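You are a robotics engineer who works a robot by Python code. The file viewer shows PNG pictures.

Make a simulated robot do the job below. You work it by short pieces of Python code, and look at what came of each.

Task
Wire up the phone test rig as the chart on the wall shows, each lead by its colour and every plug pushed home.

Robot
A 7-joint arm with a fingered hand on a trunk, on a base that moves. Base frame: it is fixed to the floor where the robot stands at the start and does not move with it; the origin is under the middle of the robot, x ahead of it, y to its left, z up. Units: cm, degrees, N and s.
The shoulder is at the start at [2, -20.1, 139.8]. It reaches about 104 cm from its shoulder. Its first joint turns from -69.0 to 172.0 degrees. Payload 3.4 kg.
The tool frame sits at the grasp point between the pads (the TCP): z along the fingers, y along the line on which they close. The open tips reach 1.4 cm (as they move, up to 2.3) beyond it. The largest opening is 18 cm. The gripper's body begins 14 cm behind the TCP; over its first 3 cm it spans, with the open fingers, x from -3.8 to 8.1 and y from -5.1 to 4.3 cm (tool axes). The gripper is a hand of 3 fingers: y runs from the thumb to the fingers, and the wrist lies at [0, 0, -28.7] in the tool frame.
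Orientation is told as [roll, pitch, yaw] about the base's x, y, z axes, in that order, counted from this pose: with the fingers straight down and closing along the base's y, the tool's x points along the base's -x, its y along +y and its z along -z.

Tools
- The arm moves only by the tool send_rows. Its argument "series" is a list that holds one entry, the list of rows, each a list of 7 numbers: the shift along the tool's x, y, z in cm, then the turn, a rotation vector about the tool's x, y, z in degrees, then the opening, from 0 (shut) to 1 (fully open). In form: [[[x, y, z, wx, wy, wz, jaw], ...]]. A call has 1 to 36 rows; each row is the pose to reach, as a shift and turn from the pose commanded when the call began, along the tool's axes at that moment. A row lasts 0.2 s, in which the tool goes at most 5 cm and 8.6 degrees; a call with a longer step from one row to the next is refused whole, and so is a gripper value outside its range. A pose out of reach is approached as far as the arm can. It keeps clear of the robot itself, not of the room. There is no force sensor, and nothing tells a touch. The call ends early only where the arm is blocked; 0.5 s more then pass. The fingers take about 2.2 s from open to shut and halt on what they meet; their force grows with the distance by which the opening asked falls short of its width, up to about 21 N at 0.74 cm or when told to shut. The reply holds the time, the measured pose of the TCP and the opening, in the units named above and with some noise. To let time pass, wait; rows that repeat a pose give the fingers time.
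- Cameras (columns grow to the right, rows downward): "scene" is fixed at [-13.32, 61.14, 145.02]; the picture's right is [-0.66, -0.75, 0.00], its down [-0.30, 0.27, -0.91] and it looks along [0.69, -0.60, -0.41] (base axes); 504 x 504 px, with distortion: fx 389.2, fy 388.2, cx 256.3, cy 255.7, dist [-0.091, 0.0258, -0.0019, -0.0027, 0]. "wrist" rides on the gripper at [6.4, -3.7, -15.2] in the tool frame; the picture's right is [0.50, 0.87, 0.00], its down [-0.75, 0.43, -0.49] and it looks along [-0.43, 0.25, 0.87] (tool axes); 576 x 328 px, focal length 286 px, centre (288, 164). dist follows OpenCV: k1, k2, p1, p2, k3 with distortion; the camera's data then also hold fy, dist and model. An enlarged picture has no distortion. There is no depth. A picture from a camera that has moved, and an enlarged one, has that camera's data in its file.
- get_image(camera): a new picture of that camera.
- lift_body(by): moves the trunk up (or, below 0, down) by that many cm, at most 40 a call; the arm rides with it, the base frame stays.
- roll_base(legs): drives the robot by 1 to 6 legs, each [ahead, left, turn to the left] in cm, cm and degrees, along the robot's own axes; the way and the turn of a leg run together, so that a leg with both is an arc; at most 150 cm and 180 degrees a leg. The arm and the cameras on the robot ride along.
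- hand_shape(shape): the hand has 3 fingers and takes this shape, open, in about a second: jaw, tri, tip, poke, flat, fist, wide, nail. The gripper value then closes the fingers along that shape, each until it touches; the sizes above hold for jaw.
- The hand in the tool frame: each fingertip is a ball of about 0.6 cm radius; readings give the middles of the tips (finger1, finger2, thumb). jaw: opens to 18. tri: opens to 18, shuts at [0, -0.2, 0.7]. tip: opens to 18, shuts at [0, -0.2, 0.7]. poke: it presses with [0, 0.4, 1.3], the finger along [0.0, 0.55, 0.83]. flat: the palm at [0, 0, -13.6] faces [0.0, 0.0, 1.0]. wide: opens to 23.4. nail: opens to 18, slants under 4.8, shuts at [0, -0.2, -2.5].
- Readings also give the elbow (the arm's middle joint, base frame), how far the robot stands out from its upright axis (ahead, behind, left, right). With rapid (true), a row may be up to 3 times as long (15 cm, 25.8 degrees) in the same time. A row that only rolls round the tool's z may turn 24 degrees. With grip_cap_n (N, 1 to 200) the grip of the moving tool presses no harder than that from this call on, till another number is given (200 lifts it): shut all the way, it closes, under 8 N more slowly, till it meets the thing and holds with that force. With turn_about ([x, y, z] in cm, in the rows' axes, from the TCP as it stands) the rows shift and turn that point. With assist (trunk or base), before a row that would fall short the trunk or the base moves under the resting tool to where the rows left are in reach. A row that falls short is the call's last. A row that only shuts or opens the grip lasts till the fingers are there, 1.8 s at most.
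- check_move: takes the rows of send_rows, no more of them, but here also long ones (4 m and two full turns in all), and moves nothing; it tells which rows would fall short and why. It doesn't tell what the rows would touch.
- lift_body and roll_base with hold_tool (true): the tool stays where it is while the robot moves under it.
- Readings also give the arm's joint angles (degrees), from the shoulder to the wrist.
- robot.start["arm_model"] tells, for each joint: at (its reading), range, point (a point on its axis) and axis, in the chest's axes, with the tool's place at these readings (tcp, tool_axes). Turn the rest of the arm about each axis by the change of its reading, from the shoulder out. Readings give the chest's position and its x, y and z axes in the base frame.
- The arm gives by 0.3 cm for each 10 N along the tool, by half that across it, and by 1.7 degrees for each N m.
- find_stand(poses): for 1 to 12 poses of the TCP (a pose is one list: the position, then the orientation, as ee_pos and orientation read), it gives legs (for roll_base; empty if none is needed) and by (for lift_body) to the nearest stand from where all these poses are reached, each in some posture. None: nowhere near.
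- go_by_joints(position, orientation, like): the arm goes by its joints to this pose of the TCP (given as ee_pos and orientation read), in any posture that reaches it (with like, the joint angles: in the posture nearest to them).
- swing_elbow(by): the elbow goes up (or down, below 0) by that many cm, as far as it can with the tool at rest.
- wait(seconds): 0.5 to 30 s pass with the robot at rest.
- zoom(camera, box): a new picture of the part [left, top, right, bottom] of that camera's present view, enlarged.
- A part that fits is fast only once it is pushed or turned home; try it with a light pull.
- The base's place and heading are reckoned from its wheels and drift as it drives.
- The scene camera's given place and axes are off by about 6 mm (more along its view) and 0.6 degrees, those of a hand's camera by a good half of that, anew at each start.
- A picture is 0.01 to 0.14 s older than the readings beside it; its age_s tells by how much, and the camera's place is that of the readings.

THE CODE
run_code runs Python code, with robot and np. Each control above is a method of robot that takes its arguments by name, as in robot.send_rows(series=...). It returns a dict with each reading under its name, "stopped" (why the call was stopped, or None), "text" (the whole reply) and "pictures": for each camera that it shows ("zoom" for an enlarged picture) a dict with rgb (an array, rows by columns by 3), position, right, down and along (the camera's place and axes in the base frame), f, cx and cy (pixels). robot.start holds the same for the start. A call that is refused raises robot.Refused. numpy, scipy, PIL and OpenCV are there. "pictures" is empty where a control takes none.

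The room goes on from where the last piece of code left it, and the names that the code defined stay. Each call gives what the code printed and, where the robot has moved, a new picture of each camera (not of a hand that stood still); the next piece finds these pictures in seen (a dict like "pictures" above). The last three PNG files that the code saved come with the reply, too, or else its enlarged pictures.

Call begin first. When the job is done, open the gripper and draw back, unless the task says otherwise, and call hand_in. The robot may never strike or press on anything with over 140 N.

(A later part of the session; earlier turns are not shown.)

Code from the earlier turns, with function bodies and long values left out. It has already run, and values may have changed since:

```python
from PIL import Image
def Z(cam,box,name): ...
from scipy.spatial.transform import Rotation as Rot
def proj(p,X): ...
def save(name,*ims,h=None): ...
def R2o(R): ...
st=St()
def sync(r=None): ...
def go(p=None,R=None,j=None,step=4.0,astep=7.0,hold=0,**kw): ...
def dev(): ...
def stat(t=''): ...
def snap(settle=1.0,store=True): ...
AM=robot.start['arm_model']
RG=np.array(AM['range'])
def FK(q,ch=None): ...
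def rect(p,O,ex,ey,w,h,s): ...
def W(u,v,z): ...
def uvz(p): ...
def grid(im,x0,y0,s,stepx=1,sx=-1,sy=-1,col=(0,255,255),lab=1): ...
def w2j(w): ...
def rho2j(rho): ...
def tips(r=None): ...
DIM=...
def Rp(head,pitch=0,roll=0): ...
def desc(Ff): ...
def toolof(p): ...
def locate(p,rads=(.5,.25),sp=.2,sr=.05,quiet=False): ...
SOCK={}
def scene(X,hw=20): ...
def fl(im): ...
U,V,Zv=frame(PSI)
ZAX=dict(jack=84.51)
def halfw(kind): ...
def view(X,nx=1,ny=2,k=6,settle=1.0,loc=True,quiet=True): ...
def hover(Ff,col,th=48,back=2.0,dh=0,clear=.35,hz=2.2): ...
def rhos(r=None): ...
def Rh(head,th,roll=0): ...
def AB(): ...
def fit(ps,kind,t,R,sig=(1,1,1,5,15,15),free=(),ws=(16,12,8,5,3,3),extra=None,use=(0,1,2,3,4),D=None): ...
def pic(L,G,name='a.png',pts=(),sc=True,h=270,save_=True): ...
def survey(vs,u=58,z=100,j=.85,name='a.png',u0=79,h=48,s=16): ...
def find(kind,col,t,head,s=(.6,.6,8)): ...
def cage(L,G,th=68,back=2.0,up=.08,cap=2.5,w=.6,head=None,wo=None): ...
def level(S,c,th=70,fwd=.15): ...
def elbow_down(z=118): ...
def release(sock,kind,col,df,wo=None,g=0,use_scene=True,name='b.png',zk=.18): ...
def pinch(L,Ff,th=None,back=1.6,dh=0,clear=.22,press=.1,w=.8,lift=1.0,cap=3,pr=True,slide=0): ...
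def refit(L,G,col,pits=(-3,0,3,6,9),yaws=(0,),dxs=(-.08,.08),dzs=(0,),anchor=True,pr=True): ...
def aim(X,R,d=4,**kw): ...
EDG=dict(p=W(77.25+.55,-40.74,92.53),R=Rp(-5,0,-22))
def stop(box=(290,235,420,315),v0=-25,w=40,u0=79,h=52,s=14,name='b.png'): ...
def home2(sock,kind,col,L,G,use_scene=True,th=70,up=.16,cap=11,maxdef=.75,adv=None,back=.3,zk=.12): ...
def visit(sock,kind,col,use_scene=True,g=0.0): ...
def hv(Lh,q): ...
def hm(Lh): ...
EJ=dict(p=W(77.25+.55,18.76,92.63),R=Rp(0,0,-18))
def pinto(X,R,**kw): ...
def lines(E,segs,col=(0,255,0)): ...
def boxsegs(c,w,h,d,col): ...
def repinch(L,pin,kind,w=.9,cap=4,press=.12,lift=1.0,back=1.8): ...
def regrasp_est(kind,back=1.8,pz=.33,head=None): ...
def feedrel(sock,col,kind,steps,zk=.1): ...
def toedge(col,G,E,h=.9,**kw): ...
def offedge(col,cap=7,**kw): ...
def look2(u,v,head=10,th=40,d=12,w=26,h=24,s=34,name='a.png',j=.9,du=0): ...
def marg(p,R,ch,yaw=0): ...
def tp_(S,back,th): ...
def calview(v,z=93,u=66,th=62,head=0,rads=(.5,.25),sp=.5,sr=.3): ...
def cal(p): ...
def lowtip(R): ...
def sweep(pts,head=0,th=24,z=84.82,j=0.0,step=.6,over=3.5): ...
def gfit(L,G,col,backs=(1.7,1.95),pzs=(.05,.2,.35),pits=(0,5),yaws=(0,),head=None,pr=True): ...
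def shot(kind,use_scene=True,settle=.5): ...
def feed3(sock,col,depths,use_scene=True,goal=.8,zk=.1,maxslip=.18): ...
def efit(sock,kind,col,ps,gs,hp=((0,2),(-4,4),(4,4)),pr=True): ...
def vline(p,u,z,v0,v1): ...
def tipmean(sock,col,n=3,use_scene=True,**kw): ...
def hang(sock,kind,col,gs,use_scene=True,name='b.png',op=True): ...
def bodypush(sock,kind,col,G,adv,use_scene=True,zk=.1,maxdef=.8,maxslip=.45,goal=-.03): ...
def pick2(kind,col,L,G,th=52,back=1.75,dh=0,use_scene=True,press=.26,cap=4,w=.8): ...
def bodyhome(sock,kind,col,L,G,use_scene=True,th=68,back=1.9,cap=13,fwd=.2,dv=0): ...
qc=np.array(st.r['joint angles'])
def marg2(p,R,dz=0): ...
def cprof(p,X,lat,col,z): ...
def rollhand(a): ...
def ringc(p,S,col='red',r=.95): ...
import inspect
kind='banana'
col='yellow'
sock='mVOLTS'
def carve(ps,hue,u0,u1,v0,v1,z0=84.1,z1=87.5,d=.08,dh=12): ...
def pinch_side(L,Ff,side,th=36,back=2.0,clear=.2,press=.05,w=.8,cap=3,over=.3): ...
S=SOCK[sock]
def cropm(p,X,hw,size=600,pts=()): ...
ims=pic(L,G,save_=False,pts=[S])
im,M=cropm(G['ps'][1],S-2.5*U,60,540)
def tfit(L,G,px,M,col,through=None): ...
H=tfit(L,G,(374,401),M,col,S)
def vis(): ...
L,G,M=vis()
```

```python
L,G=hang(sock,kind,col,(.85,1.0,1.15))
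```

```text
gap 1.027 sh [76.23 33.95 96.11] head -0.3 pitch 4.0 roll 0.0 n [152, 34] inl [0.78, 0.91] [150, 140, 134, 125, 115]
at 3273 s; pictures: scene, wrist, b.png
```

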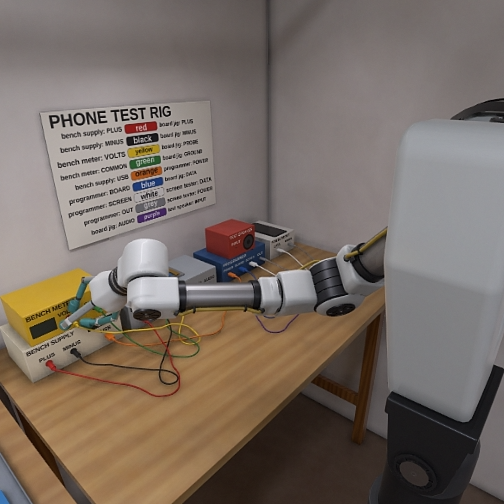

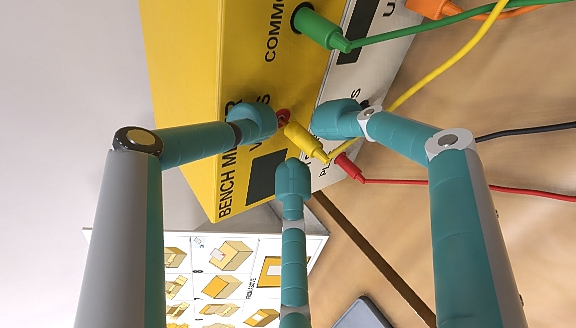

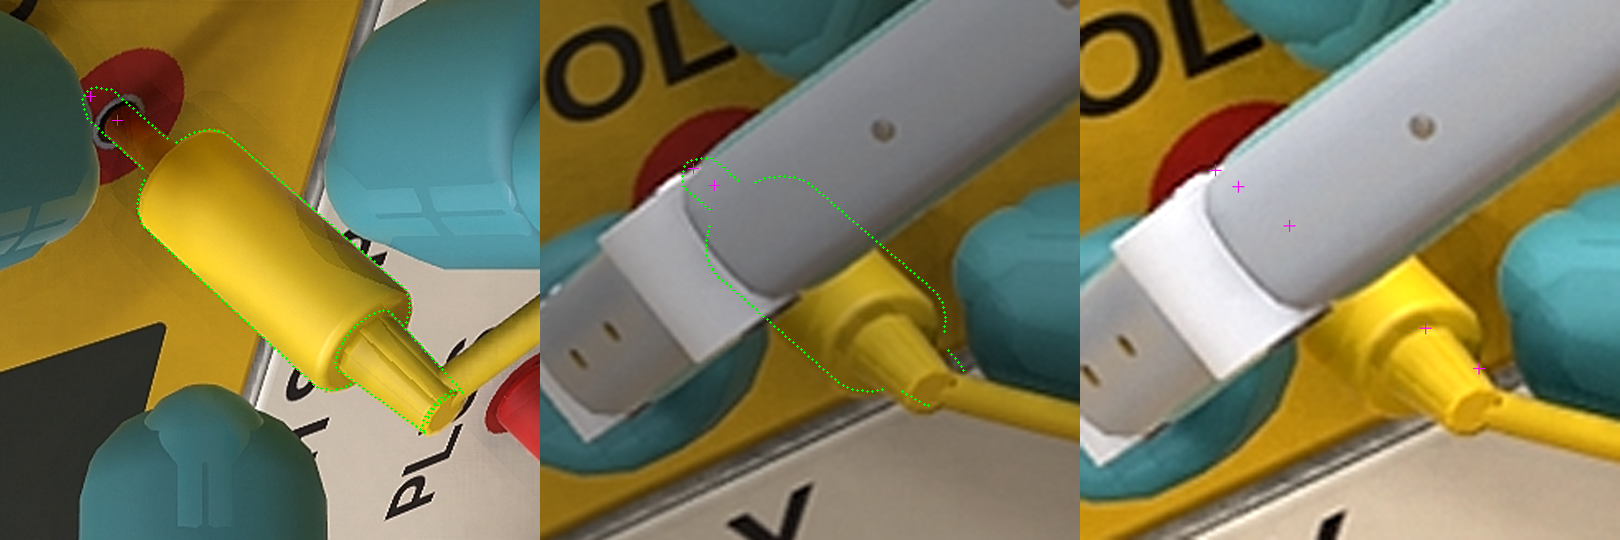

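```python
R_=Rp(-1.2,5.8);G['R']=R_;G['t']=S-R_[:,0]*.99;G['gap']=.99
c=cage(L,G,th=66,back=2.0,up=0,cap=3,w=.7,head=0)
L2=view(S-2.2*U,1,1,4.4,settle=.5);Zs=scene(S-2*U);Zs['inner']=False
H=efit(sock,kind,col,[L2,Zs],(.85,1.0,1.15),hp=((0,2),(-2,5),(2,5)));pic(L2,H,pts=[S])
```

```text
cage [1.15 1.11 1.27] 1.45 [[74.02, 33.02, 95.36], [74.11, 35.06, 95.49], [74.66, 34.05, 97.08]] [74.28 34.   95.88]
gap 1.034 sh [76.22 33.98 96.11] head -0.7 pitch 4.1 roll 0.0 n [113, 34] inl [0.88, 0.97] [132, 130, 129, 127, 124]
at 3279 s; pictures: scene, wrist, a.png
```

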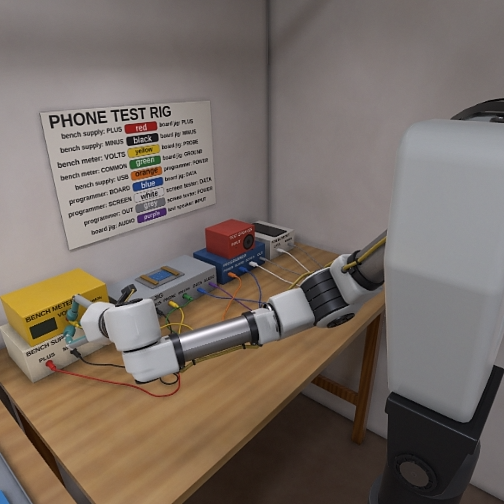

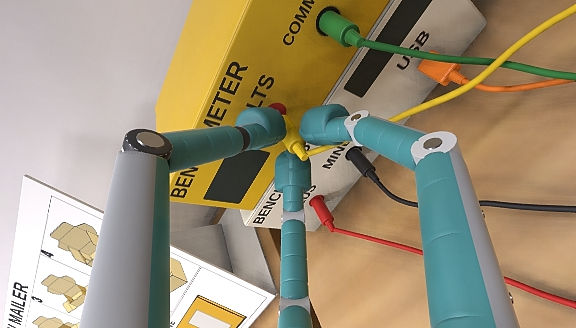

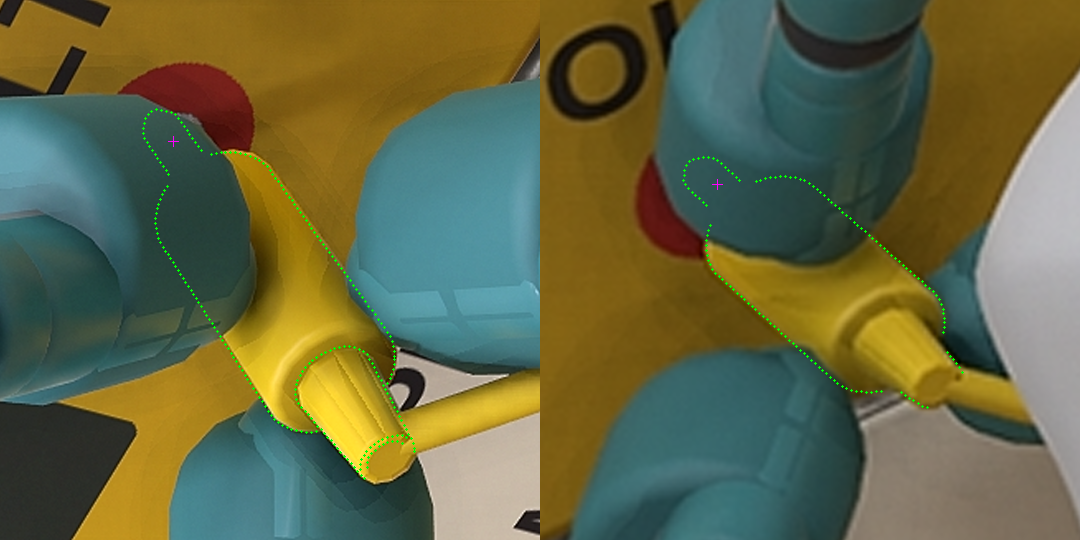

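```python
G=H
level(S,c,66,.2)
go(st.p+[0,0,.03]-.03*V,grip_cap_n=7,hold=2);go(j=w2j(.3),grip_cap_n=13,hold=2);print(rhos())
L,G,give=bodypush(sock,kind,col,G,np.round(np.arange(.15,G['gap']+1.15,.25),2))
```

```text
[1.05 1.03 0.99]
 push 0.15 give [ 0.14  0.01 -0.  ] centre [-2.78 -0.04  0.03] gap 1.01 back 1.78 ead 0.2 pitch -0.2 roll 0.0 n [100, 28] inl [0.85, 0.89] [0.88 1.03 0.96]
 push 0.4 give [ 0.16  0.03 -0.01] centre [-2.55 -0.06  0.05] gap 0.73 back 1.82 ead 0.0 pitch 0.4 roll -0.0 n [102, 29] inl [0.92, 0.79] [0.88 1.03 0.96]
 push 0.65 give [ 0.19 -0.    0.04] centre [-2.33 -0.03  0.01] gap 0.52 back 1.81 ead -0.7 pitch 1.4 roll 0.0 n [104, 30] inl [0.93, 0.73] [0.88 1.03 0.96]
 push 0.9 give [ 0.36 -0.    0.02] centre [-2.25 -0.03  0.03] gap 0.51 back 1.74 ead 0.0 pitch 0.2 roll -0.0 n [102, 28] inl [0.93, 0.89] [0.88 1.03 0.96]
 push 1.15 give [ 0.45 -0.01  0.04] centre [-2.09 -0.02  0.02] gap 0.37 back 1.72 ead -0.8 pitch 1.5 roll 0.0 n [98, 28] inl [0.97, 0.82] [1.   1.13 0.96]
 push 1.4 give [ 0.35 -0.01 -0.02] centre [-1.74 -0.02  0.1 ] gap -0.05 back 1.80 ead -1.7 pitch -0.4 roll -0.0 n [103, 27] inl [0.93, 0.96] [1.   1.   0.87]
 push 1.65 give [ 0.53 -0.01 -0.05] centre [-1.67 -0.02  0.12] gap -0.10 back 1.77 ead -1.8 pitch -0.4 roll -0.0 n [100, 27] inl [0.94, 0.93] [1.   1.   0.87]
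 push 1.9 give [ 0.67 -0.04 -0.06] centre [-1.57  0.01  0.14] gap -0.11 back 1.67 ead -1.4 pitch 0.5 roll 0.0 n [104, 28] inl [0.87, 1.0] [1.   1.01 0.79]
at 3293 s; pictures: scene, wrist, a.png
```

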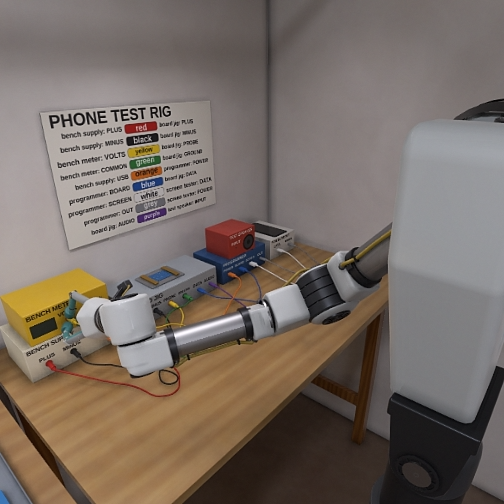

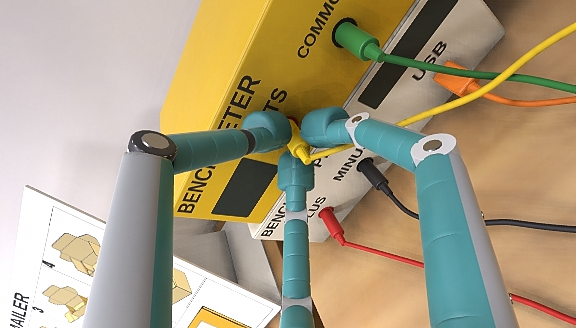

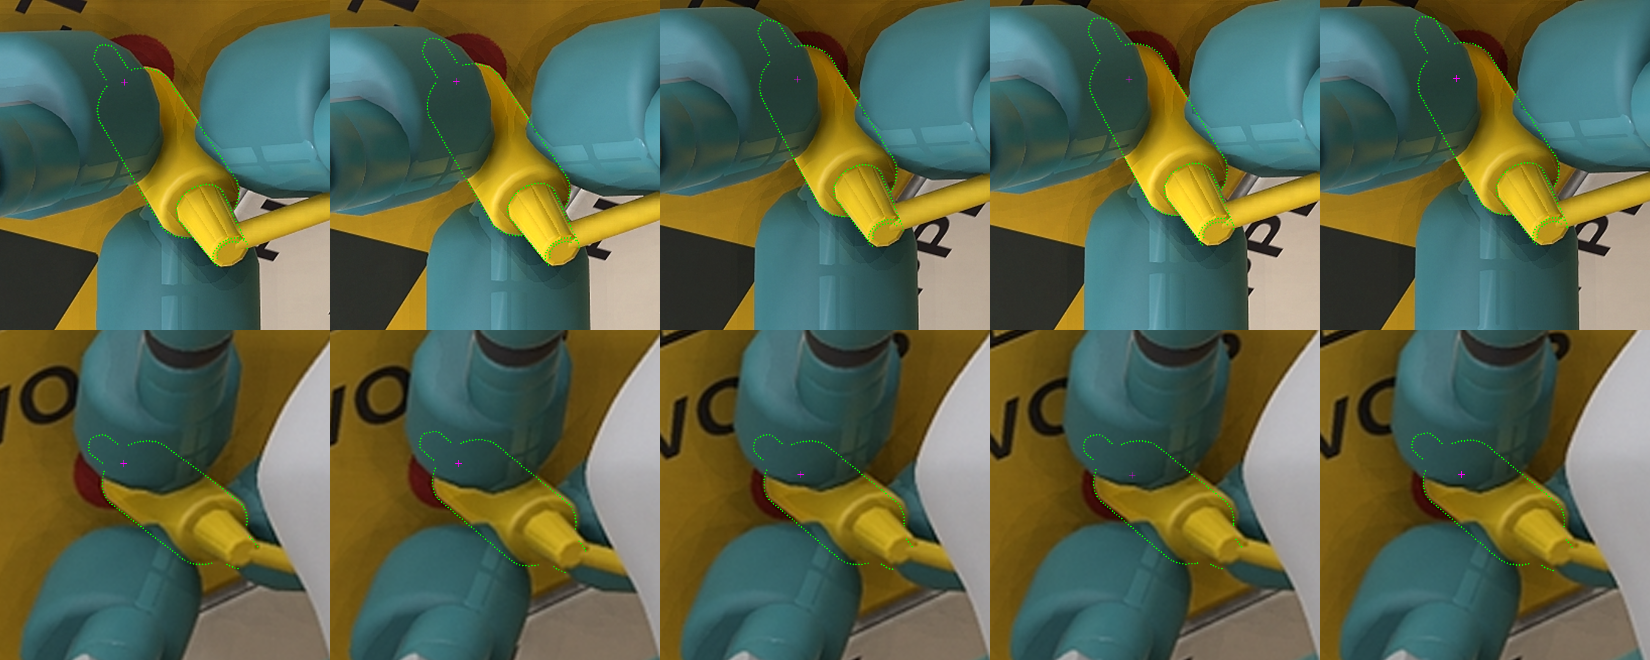

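```python
L,G=release(sock,kind,col,give,g=0)
G=efit(sock,kind,col,G['ps'],(-.08,.05,.2))
# leave up and to the left, so that the right finger does not catch the cable
go(st.p+W(-.6,.3,2.2),step=.5);go(st.p+W(-3,0,3),Rh(0,55),step=1.2)
go(W(62,30,106),Rh(0,45),step=2.5)
go(W(56,10,106),Rh(0,30),j=.9,step=3)
P=survey([10,-10,-28,-42],u=54,z=104,j=.9,s=17,h=48)
Z('scene',(0,260,250,420),'b.png')
```

```text
seat gap -0.059 sh [77.31 33.93 96.2 ] head -0.4 pitch -0.0 roll -0.0 n [146, 70] inl [0.87, 0.97] sd [0.02 0.01 0.02 0.01 0.43 0.33]
gap -0.062 sh [77.31 33.93 96.2 ] head -0.4 pitch -0.0 roll -0.0 n [147, 71] inl [0.86, 0.96] [195, 183, 158, 149, 148]
HALT None ['out of reach, approached as far as the arm can: row 5 (row 5: joint 7 at its end (1 is at the shoulder); short by 1.3 cm and 0.0 degrees)'] [-0.03  1.26 -0.14] [-0.08 -0.11 -0.  ]
clock: 3313.8
ee_pos: [59.53, -32.4, 103.86]
orientation: [-30.1, 0.1, 98.4]
gripper_width: 16.41
shape: jaw
fingertips: [[7.65, 4.39, 0.74], [-7.69, 4.41, 0.8], [0.0, -8.82, 0.75]]
joint angles: [-30.9, 85.0, 22.5, 98.6, 79.7, -52.3, -171.6]
elbow: [8.09, -33.22, 133.88]
out of reach, approached as far as the arm can: row 5 (row 5: joint 7 at its end (1 is at the shoulder); short by 1.3 cm and 0.0 degrees)
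joints allow a turn about the tool's z of: [340.0, 0.0]
trunk travel left (down, up): [-47.3, 6.9]
robot x, y, heading: [-4.24, 24.09, 8.7]
stands out: [63.1, 28.4, 26.0, 73.9]
chest position: [-3.21, 23.23, 137.25]
chest axes: [[0.9894, 0.1451, -0.0037], [-0.145, 0.9894, 0.0069], [0.0047, -0.0063, 1.0]]
Traceback (most recent call last):
  File "code354", line 7, in <module>
    P=survey([10,-10,-28,-42],u=54,z=104,j=.9,s=17,h=48)
  File "code67", line 7, in survey
    go(W(u,v,z),Rh(0,30),j=j,step=3,astep=6);b=snap(1.2,False);P.append(cal(b))
    ~~^^^^^^^^^^^^^^^^^^^^^^^^^^^^^^^^^^^^^^
  File "code6", line 41, in go
    return run(seq,**kw)
  File "code10", line 12, in run
    sync(robot.wait(seconds=1));raise Halt()
                                ^^^^^^^^^^^^
Halt
at 3315 s; pictures: scene, wrist, b.png
```

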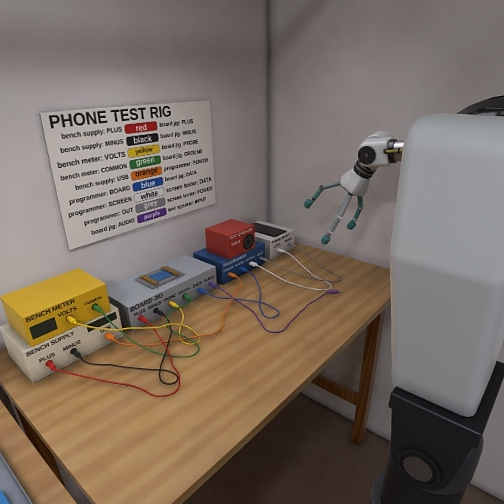

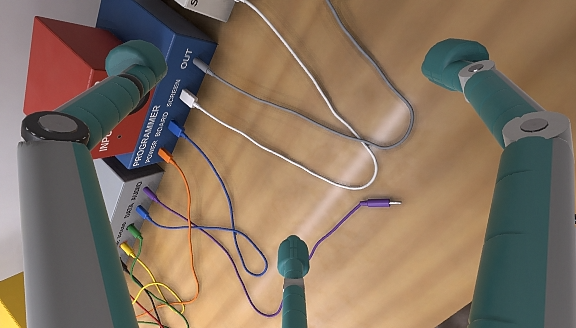

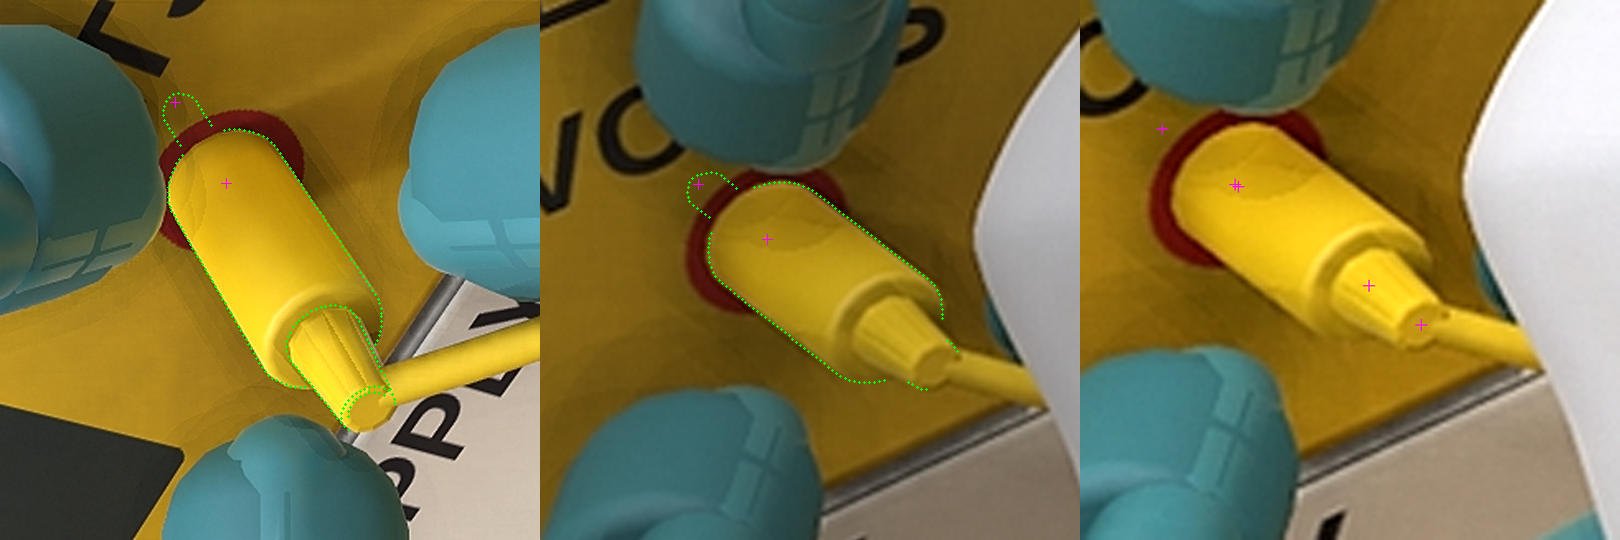

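```python
print(uvz(st.p),dev())
go(st.p+W(0,4,0),step=2)
b=snap(1.0,False);q=cal(b);q=locate(q,quiet=True,sr=.04)
im=rect(q,W(79,2,84.4),-V,-U,56,48,20);Image.fromarray(grid(im.astype(np.uint8),2,79,20,lab=5)).save('a.png')
Z('scene',(290,262,350,322),'b.png')
print(DIM['jack'],ZAX['jack'],EDG,EJ)
```

```text
[ 54.18 -40.73 103.98] (array([0., 0., 0.]), array([0., 0., 0.]))
{'R': 0.494, 'L': 2.665, 'r': 0.17, 'l': 1.31, 'c': 0.16, 'rt': 0.1, 's0': 0.36, 's1': 0.26, 'sl': 0.97} 84.51 {'p': array([ 82.92, -28.93,  92.53]), 'R': array([[ 1.  , -0.06, -0.02],
       [ 0.06,  0.93,  0.37],
       [ 0.  , -0.37,  0.93]])} {'p': array([74.22, 29.93, 92.63]), 'R': array([[ 0.99, -0.14, -0.05],
       [ 0.15,  0.94,  0.31],
       [ 0.  , -0.31,  0.95]])}
at 3317 s; pictures: scene, wrist, a.png, b.png
```

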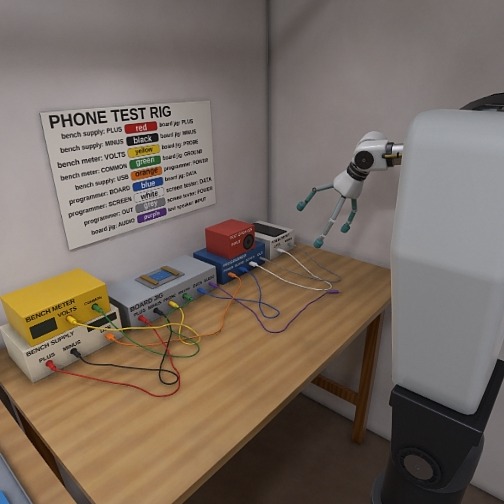

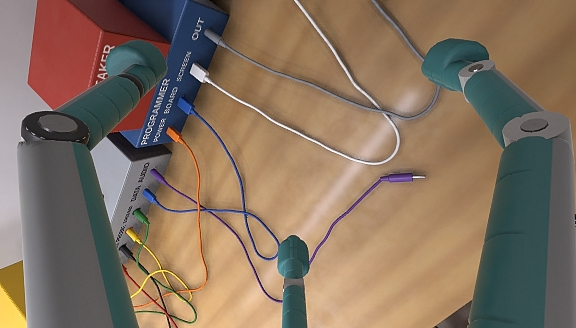

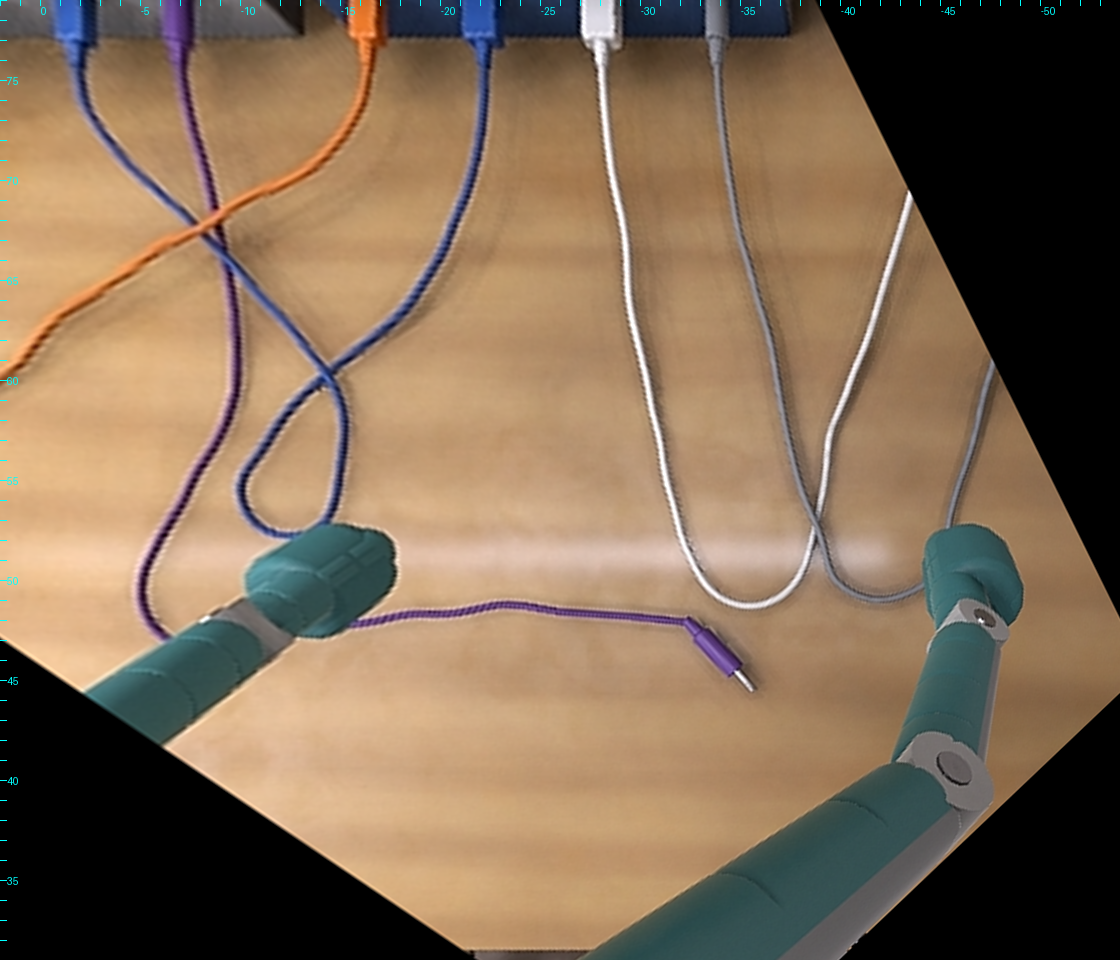

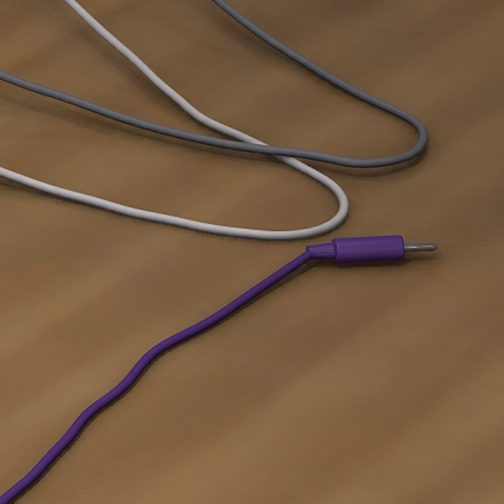

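```python
print(RG,qc,st.r['joint angles'],st.r['chest position'])
qc=np.array([10,50,-40,95,20,-45,-120.])
print('EDG',uvz(EDG['p']),marg2(EDG['p'],EDG['R']@Rh(0,52)@np.eye(3) if 0 else EDG['R']@Rp(0).T@Rh(0,52)))
S=SOCK['INPUT']
for th in (52,68): print('INPUT',th,marg2(S-2*U,Rh(0,th)))
X=W(46.6,-33.7,84.7)
for th in (15,25,35):
    for hd in (-137,-100,-60,-20):
        qc=np.array([0,60,-20,110,40,-60,-150.-hd])
        print(th,hd,marg2(X,Rh(hd,th)))
```

```text
[[ -66.  170.]
 [ -23.  147.]
 [-147.  147.]
 [   2.  144.]
 [-164.  164.]
 [-115.  115.]
 [-172.  172.]] [  26.8   79.5  -58.5  142.6   18.6  -64.9 -104.3] [-31.6, 83.9, 22.4, 105.2, 73.9, -53.1, -163.9] [-3.31, 23.35, 137.71]
EDG [ 77.8  -40.74  92.53] (25, [44.0, 49.0, -60.0, 51.0, 22.0, -20.0, -147.0], 119)
INPUT 52 (37, [36.0, 58.0, -56.0, 83.0, 30.0, -28.0, -135.0], 121)
INPUT 68 (66, [19.0, 49.0, -36.0, 73.0, -16.0, -9.0, -106.0], 113)
15 -137 (24, [33.0, 58.0, -46.0, 80.0, 58.0, -91.0, -29.0], 120)
15 -100 (31, [23.0, 62.0, -42.0, 91.0, 51.0, -84.0, -59.0], 121)
15 -60 (45, [13.0, 69.0, -37.0, 98.0, 50.0, -70.0, -93.0], 123)
15 -20 (37, [6.0, 76.0, -35.0, 99.0, 59.0, -54.0, -135.0], 127)
25 -137 (16, [38.0, 52.0, -51.0, 73.0, 52.0, -99.0, -29.0], 119)
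25 -100 (25, [25.0, 59.0, -47.0, 91.0, 41.0, -90.0, -53.0], 119)
25 -60 (41, [1.0, 63.0, -26.0, 103.0, 31.0, -74.0, -89.0], 119)
25 -20 (40, [-6.0, 80.0, -34.0, 104.0, 41.0, -40.0, -118.0], 130)
35 -137 (11, [43.0, 45.0, -57.0, 64.0, 46.0, -104.0, -30.0], 118)
35 -100 (19, [27.0, 55.0, -51.0, 90.0, 31.0, -96.0, -50.0], 117)
35 -60 (40, [1.0, 64.0, -34.0, 104.0, 17.0, -73.0, -77.0], 119)
35 -20 (41, [-19.0, 81.0, -29.0, 103.0, 13.0, -31.0, -94.0], 130)
at 3317 s; pictures: none, as the robot has not moved
```

```python
kind='jack';col='purple';sock='INPUT';S=SOCK[sock]
X=W(46.4,-33.9,84.5)
go(W(50,-31,100),Rh(-45,25),j=.3,step=2,astep=6);print(st.r['joint angles'],st.r['elbow'])
go(W(49,-31,98),Rh(-95,25),step=2,astep=6);print(st.r['joint angles'],st.r['elbow'])
aim(X,Rh(-137,25),d=7,j=.25,step=2,astep=6);print(st.r['joint angles'],st.r['elbow'])
L=view(X,1,1,3,settle=1.2);save('a.png',cropm(L,X,160,700,[X,W(45.5,-34.8,84.5)])[0])
```

```text
[-41.3, 101.5, 12.3, 118.9, 53.6, -59.4, -83.8] [14.37, -31.77, 141.89]
[-57.6, 122.2, 21.9, 107.9, 76.1, -66.7, -36.4] [25.42, -24.06, 146.18]
HALT None ['out of reach, approached as far as the arm can: row 8 (row 8: joint 1, 2 at its end (1 is at the shoulder); short by 0.6 cm and 3.0 degrees)'] [-0.06  0.05  0.63] [ 0.18 -0.26  2.6 ]
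clock: 3324.3
ee_pos: [49.52, -24.06, 91.48]
orientation: [-24.7, -0.1, -36.0]
gripper_width: 4.35
shape: jaw
fingertips: [[2.58, 1.51, 0.73], [-2.44, 1.5, 0.8], [0.01, -2.9, 0.82]]
joint angles: [-65.9, 146.8, 4.0, 90.7, 118.7, -47.6, -20.3]
elbow: [34.91, -11.62, 147.89]
out of reach, approached as far as the arm can: row 8 (row 8: joint 1, 2 at its end (1 is at the shoulder); short by 0.6 cm and 3.0 degrees)
joints allow a turn about the tool's z of: [190.0, -150.0]
trunk travel left (down, up): [-48.0, 6.3]
robot x, y, heading: [-4.24, 24.07, 8.7]
stands out: [59.8, 28.2, 26.0, 58.9]
chest position: [-3.12, 23.47, 137.65]
chest axes: [[0.9894, 0.145, -0.0049], [-0.145, 0.9894, 0.0046], [0.0055, -0.0038, 1.0]]
Traceback (most recent call last):
  File "code357", line 5, in <module>
    aim(X,Rh(-137,25),d=7,j=.25,step=2,astep=6);print(st.r['joint angles'],st.r['elbow'])
    ~~~^^^^^^^^^^^^^^^^^^^^^^^^^^^^^^^^^^^^^^^^
  File "code121", line 2, in aim
    a=R@(-CN/np.linalg.norm(CN));go(np.array(X)-d*a,R,**kw)
                                 ~~^^^^^^^^^^^^^^^^^^^^^^^^
  File "code6", line 41, in go
    return run(seq,**kw)
  File "code10", line 12, in run
    sync(robot.wait(seconds=1));raise Halt()
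                                ^^^^^^^^^^^^
Halt
at 3325 s; pictures: scene, wrist
```

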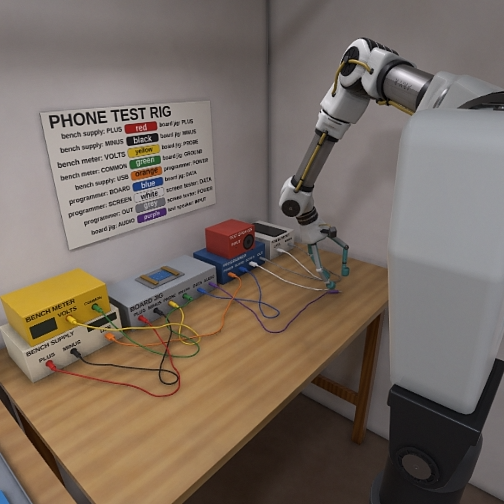

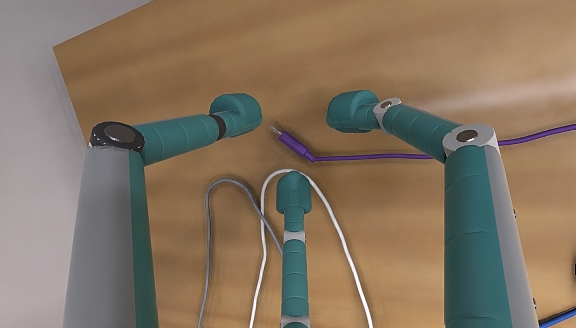

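```python
go(st.p+[0,0,2],Rh(-128,25),step=1)
elbow_down(128);print(st.r['joint angles'],st.r['elbow'])
```

```text
elbow t 3328.7 pos [49.56, -23.9, 93.6] dev [0. 0. 0.] [0. 0. 0.] w 4.35 elb [29.5, -20.95, 145.4] q [-65.4, 129.6, 21.8, 96.7, 95.1, -65.1, -16.1]
[-65.4, 129.6, 21.8, 96.7, 95.1, -65.1, -16.1] [29.5, -20.95, 145.4]
at 3329 s; pictures: scene, wrist
```

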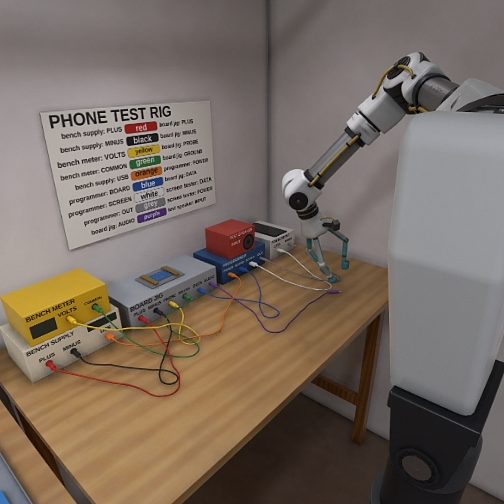

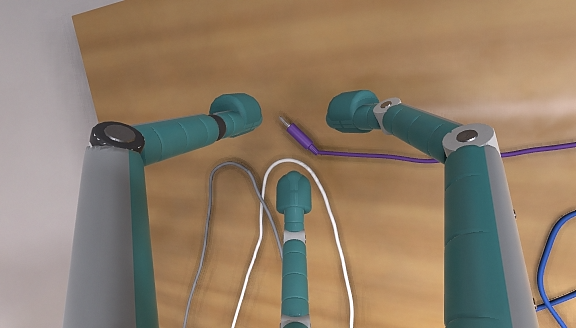

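```python
go(W(54,-22,98),Rh(-45,25),step=2,astep=6);print(st.r['joint angles'],st.r['elbow'])
elbow_down(118)
elbow_down(116)
```

```text
[-51.8, 126.3, 10.1, 118.7, 53.3, -47.3, -58.8] [25.68, -22.6, 149.34]
elbow t 3334.6 pos [56.7, -13.95, 97.88] dev [0. 0. 0.] [0. 0. 0.] w 4.35 elb [22.3, -27.31, 141.84] q [-64.1, 113.2, 32.3, 119.1, 52.6, -61.7, -69.8]
elbow t 3336.6 pos [56.72, -13.98, 97.9] dev [0. 0. 0.] [0. 0. 0.] w 4.35 elb [22.05, -27.72, 141.27] q [-63.9, 112.7, 33.1, 119.4, 53.1, -62.4, -70.6]
at 3337 s; pictures: scene, wrist
```

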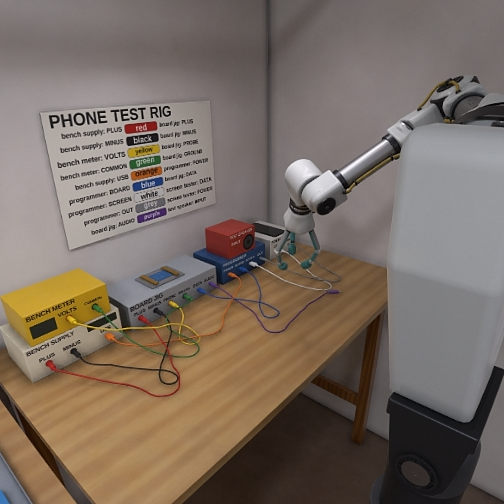

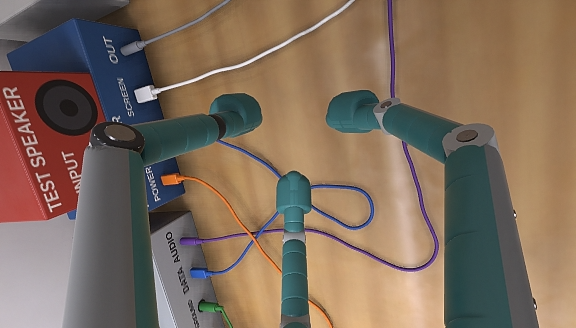

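```python
go(W(54,-20,108),Rh(-45,25),step=2)
ch=np.array(st.r['chest position']);q0=np.array(st.r['joint angles'])
qc=np.array([10,55,-35,115,20,-70,-90.]);mg=marg2(st.p,st.R);print(q0,mg)
q1=np.array(mg[1]);Rz_=Rot.from_euler('z',8.5,degrees=True).as_matrix()
for a in np.linspace(0,1,9):
    f=FK(q0+(q1-q0)*a,ch);print(round(a,2),uvz(ch+Rz_@(f[0]-ch)).round(0),uvz(ch+Rz_@(f[2][3]-ch)).round(0))
```

```text
[-41.2 117.1  23.1 125.   67.6 -65.6 -73.9] (38, [25.0, 69.0, -32.0, 106.0, 20.0, -49.0, -104.0], 136)
0.0 [ 30. -17. 115.] [ -1. -29. 156.]
0.12 [ 32. -19. 113.] [ -2. -31. 151.]
0.25 [ 33. -21. 111.] [ -2. -33. 147.]
0.38 [ 35. -21. 109.] [ -1. -34. 143.]
0.5 [ 38. -21. 107.] [  1. -34. 140.]
0.62 [ 41. -21. 106.] [  4. -34. 137.]
0.75 [ 45. -21. 105.] [  8. -34. 135.]
0.88 [ 49. -20. 106.] [ 12. -33. 135.]
1.0 [ 54. -20. 108.] [ 16. -32. 136.]
at 3338 s; pictures: scene, wrist
```

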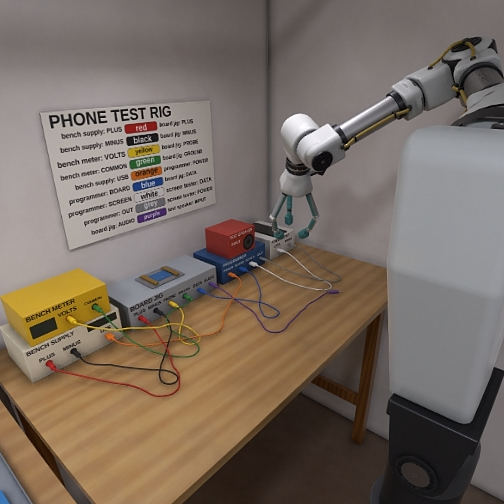

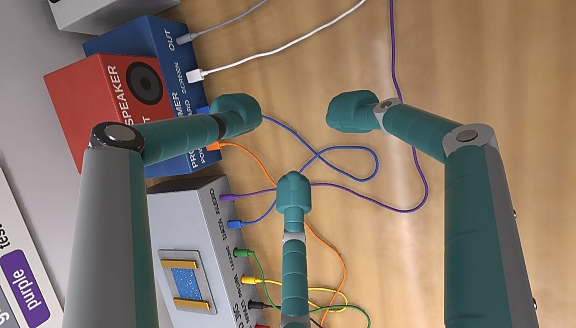

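```python
print(AM.keys())
js=[v_ for k_,v_ in AM.items() if isinstance(v_,list) and len(v_)==7 and isinstance(v_[0],dict)]
q0=np.array([j_['at'] for j_ in js[0]]) if js else np.array(AM['at'],float);print(q0)
qa=np.array(st.r['joint angles']);ch=np.array(st.r['chest position'])
qc=np.array([10,55,-35,115,20,-70,-90.]);mg=marg2(st.p,st.R);print(mg)
qb=np.array(mg[1])
for a in np.linspace(0,1,9):
    f_=FK(qa+(qb-qa)*a,ch);print(round(a,2),uvz(ch+Rz_@(f_[0]-ch)).round(0),uvz(ch+Rz_@(f_[2][3]-ch)).round(0))
```

```text
dict_keys(['at', 'range', 'point', 'axis', 'slides', 'tcp', 'tool_axes'])
[ 17.67 121.74 -27.76 122.94 -67.49  68.67 106.12]
(15, [41.0, 67.0, -41.0, 123.0, 51.0, -100.0, -93.0], 125)
0.0 [ 54. -20. 109.] [ 17. -29. 149.]
0.12 [ 52. -26. 111.] [ 12. -31. 147.]
0.25 [ 50. -30. 111.] [  9. -33. 145.]
0.38 [ 48. -33. 111.] [  6. -34. 141.]
0.5 [ 47. -33. 109.] [  5. -34. 137.]
0.62 [ 47. -31. 108.] [  6. -34. 133.]
0.75 [ 49. -28. 107.] [  8. -33. 130.]
0.88 [ 51. -25. 107.] [ 11. -32. 127.]
1.0 [ 54. -20. 108.] [ 15. -30. 125.]
at 3338 s; pictures: none, as the robot has not moved
```

```python
tp=W(52,-26,106);tR=Rh(-60,25)
qc=np.array([25,65,-40,110,30,-85,-80.]);mg=marg2(tp,tR);print(mg)
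r=robot.go_by_joints(position=[float(x) for x in tp],orientation=[float(x) for x in R2o(tR)],like=mg[1])
print(r['stopped']);sync(robot.wait(seconds=3));stat('posture')
```

```text
(18, [45.0, 73.0, -50.0, 119.0, 53.0, -97.0, -81.0], 128)
None
posture t 3345.2 pos [55.28, -18.08, 106.06] dev [0. 0. 0.] [0. 0. 0.] w 4.35 elb [17.55, -29.46, 127.7] q [43.9, 72.0, -47.9, 119.5, 52.5, -98.5, -80.7]
at 3345 s; pictures: scene, wrist
```

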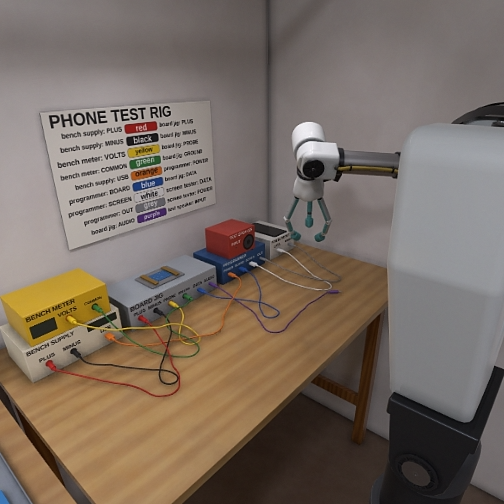

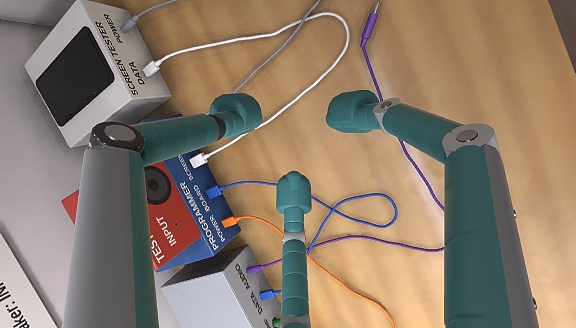

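```python
X=W(46.4,-33.9,84.5)
go(W(49,-31,95),Rh(-75,25),step=2,astep=6);print(st.r['joint angles'],st.r['elbow'])
go(W(48,-32,92),Rh(-110,25),step=2,astep=6);print(st.r['joint angles'],st.r['elbow'])
aim(X,Rh(-135,25),d=6,j=.25,step=2,astep=6);print(st.r['joint angles'],st.r['elbow'])
L=view(X,1,1,3,settle=1.2);save('a.png',cropm(L,X,160,700,[X,W(45.5,-34.8,84.5)])[0])
```

```text
[33.5, 72.0, -51.6, 111.3, 45.9, -89.7, -67.7] [15.96, -29.44, 125.62]
[38.2, 61.5, -51.2, 96.6, 49.5, -102.5, -42.9] [20.26, -25.41, 121.21]
[37.4, 57.2, -46.8, 88.3, 54.2, -108.2, -24.4] [21.22, -23.94, 119.36]
locate: too few 0
at 3351 s; pictures: scene, wrist, a.png
```

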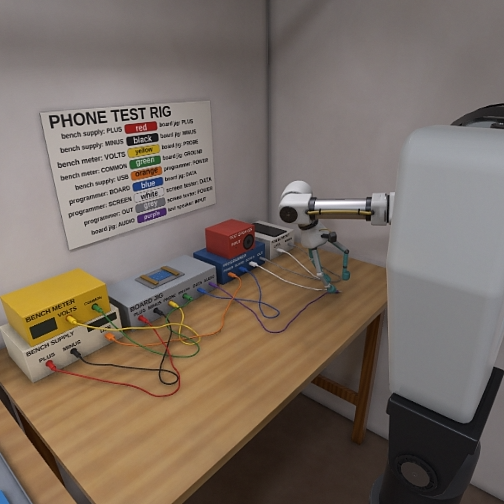

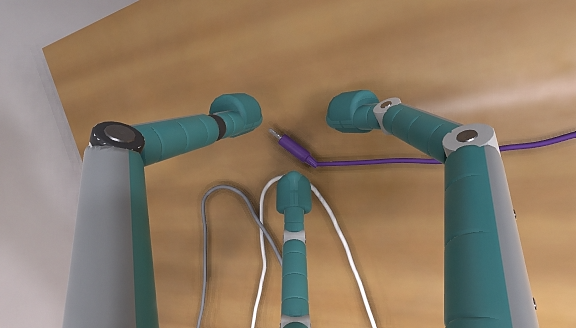

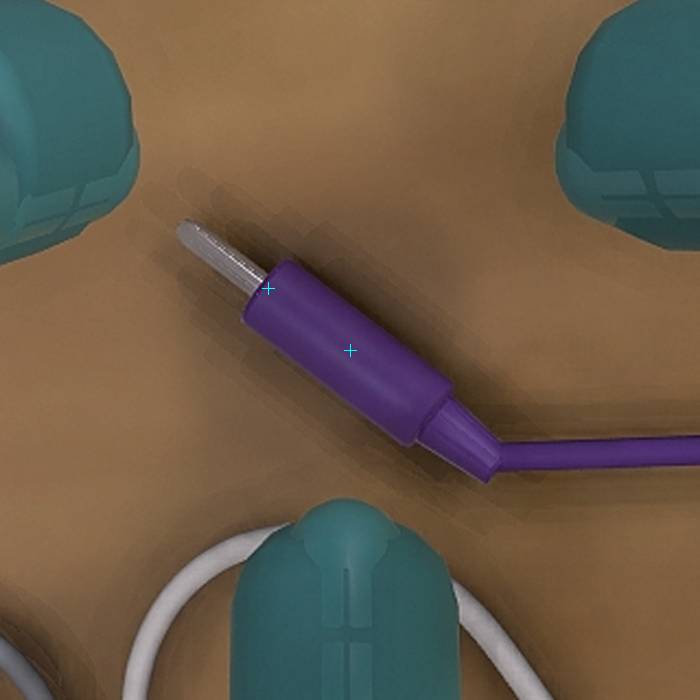

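```python
L,G=find(kind,col,W(45.5,-34.8,84.5),-138,s=(.4,.3,6))
L,G=hover(G,col,th=26,back=1.55)
pic(L,G);print(st.r['joint angles'],tips())
```

```text
locate: too few 0
find sh [ 45.49 -34.87  84.51] head -135.3 pitch 0.1 roll -0.0 n [160, 57] inl [0.97, 0.82]
locate: too few 0
hover sh [ 45.46 -34.84  84.52] head -135.4 pitch 0.0 roll 0.0 n [171] inl [0.87] sd [0.01 0.01 0.02 0.01 0.49 0.2 ]
[38.7, 55.2, -48.6, 80.8, 51.6, -105.1, -28.6] [[ 45.47 -32.64  86.93]
 [ 47.52 -34.86  86.87]
 [ 44.89 -35.38  88.09]]
at 3355 s; pictures: scene, wrist, a.png
```

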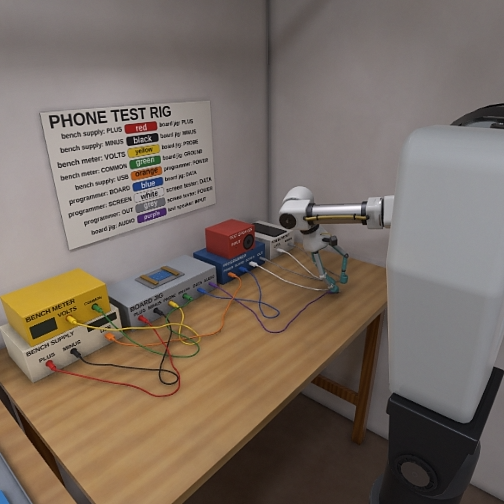

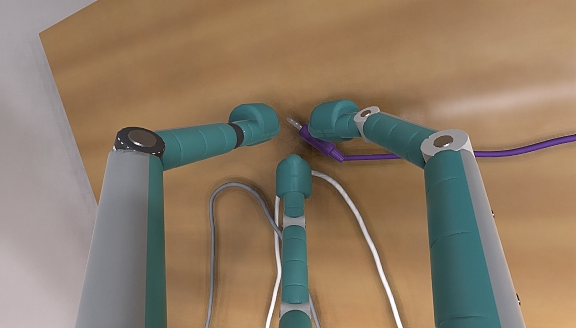

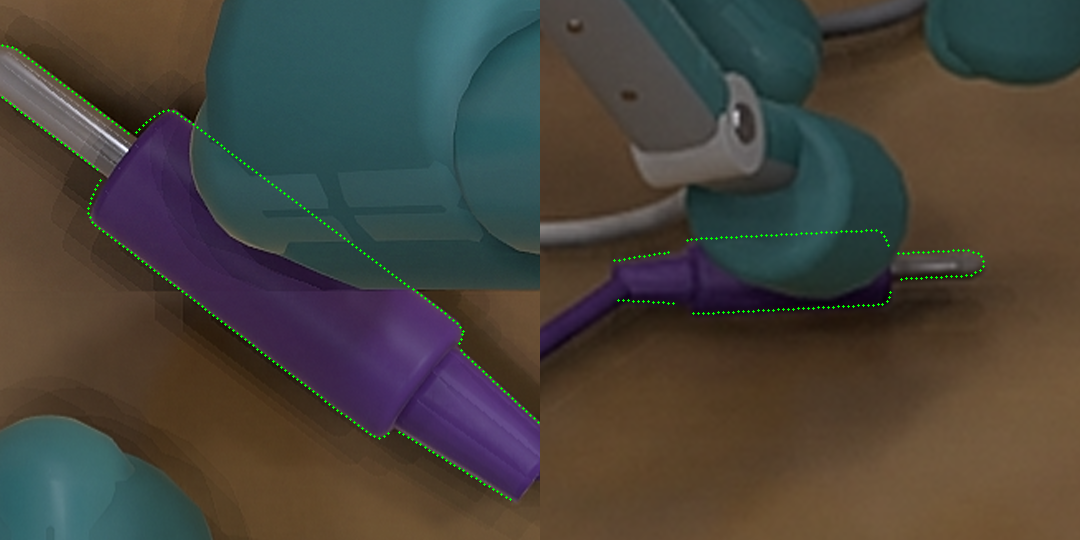

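```python
pinch(L,G,th=30,back=1.55,press=.12,w=.75,cap=2.5,lift=0)
go(st.p+[0,0,.25],step=.2,hold=1);print(rhos(),tips(),st.r['joint angles'])
z_=tips()[AB(),2].mean()
pinto(W(46.5,-31.5,z_),Rh(-110,30),step=.6,astep=4)
pinto(W(48.5,-28.5,z_),Rh(-75,30),step=.6,astep=4,hold=1);print(rhos(),tips())
Z('scene',(285,262,355,332),'a.png')
```

```text
shut t 3359.0 z [84.7  84.71 85.4 ] [1.09 0.97 1.  ] 1.35 dev [-0.21 -0.22 -0.05]
[1.03 0.97 1.  ] [[ 46.06 -33.19  84.94]
 [ 47.33 -34.46  85.01]
 [ 45.8  -34.68  85.7 ]] [40.3, 50.8, -51.9, 74.6, 48.1, -105.2, -28.8]
[1.03 0.87 1.  ] [[ 47.54 -28.74  84.88]
 [ 49.25 -28.36  85.  ]
 [ 48.71 -29.69  85.63]]
at 3365 s; pictures: scene, wrist, a.png
```

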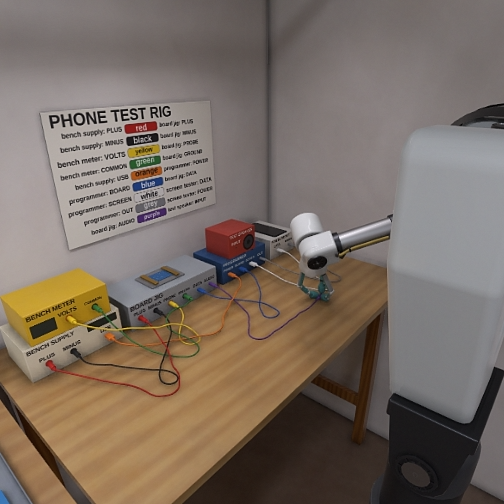

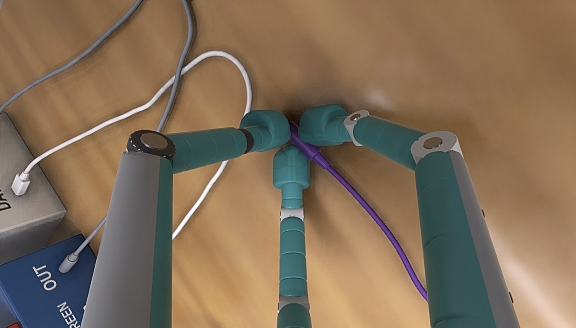

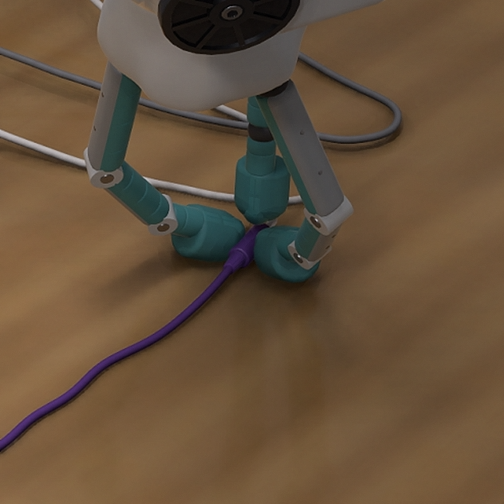

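```python
pinto(W(52.5,-25.5,z_),Rh(-38,30),step=.6,astep=4)
pinto(W(58,-24,z_),Rh(2,30),step=.6,astep=4,hold=1);print(rhos(),tips(),st.r['joint angles'])
go(st.p-[0,0,.2],step=.2);go(j=rho2j((halfw(kind)+.95)/.866),hold=2);go(st.p+W(-.5,0,3),step=1)
aim(W(58.5,-24,84.5),Rh(0,50),d=6,j=.25)
L,G=find(kind,col,W(59.5,-24,84.5),0,s=(.6,.5,12));pic(L,G);print(st.r['joint angles'])
```

```text
[1.08 0.82 1.  ] [[ 57.77 -25.02  84.83]
 [ 57.97 -23.24  84.96]
 [ 59.02 -24.05  85.54]] [37.1, 73.7, -70.1, 100.7, 46.3, -37.7, -137.5]
find sh [ 59.03 -25.07  84.5 ] head -26.2 pitch 0.1 roll 0.0 n [149, 59] inl [0.97, 1.0]
[0.4, 80.9, -46.4, 97.5, -25.6, -15.1, -72.0]
at 3376 s; pictures: scene, wrist, a.png
```

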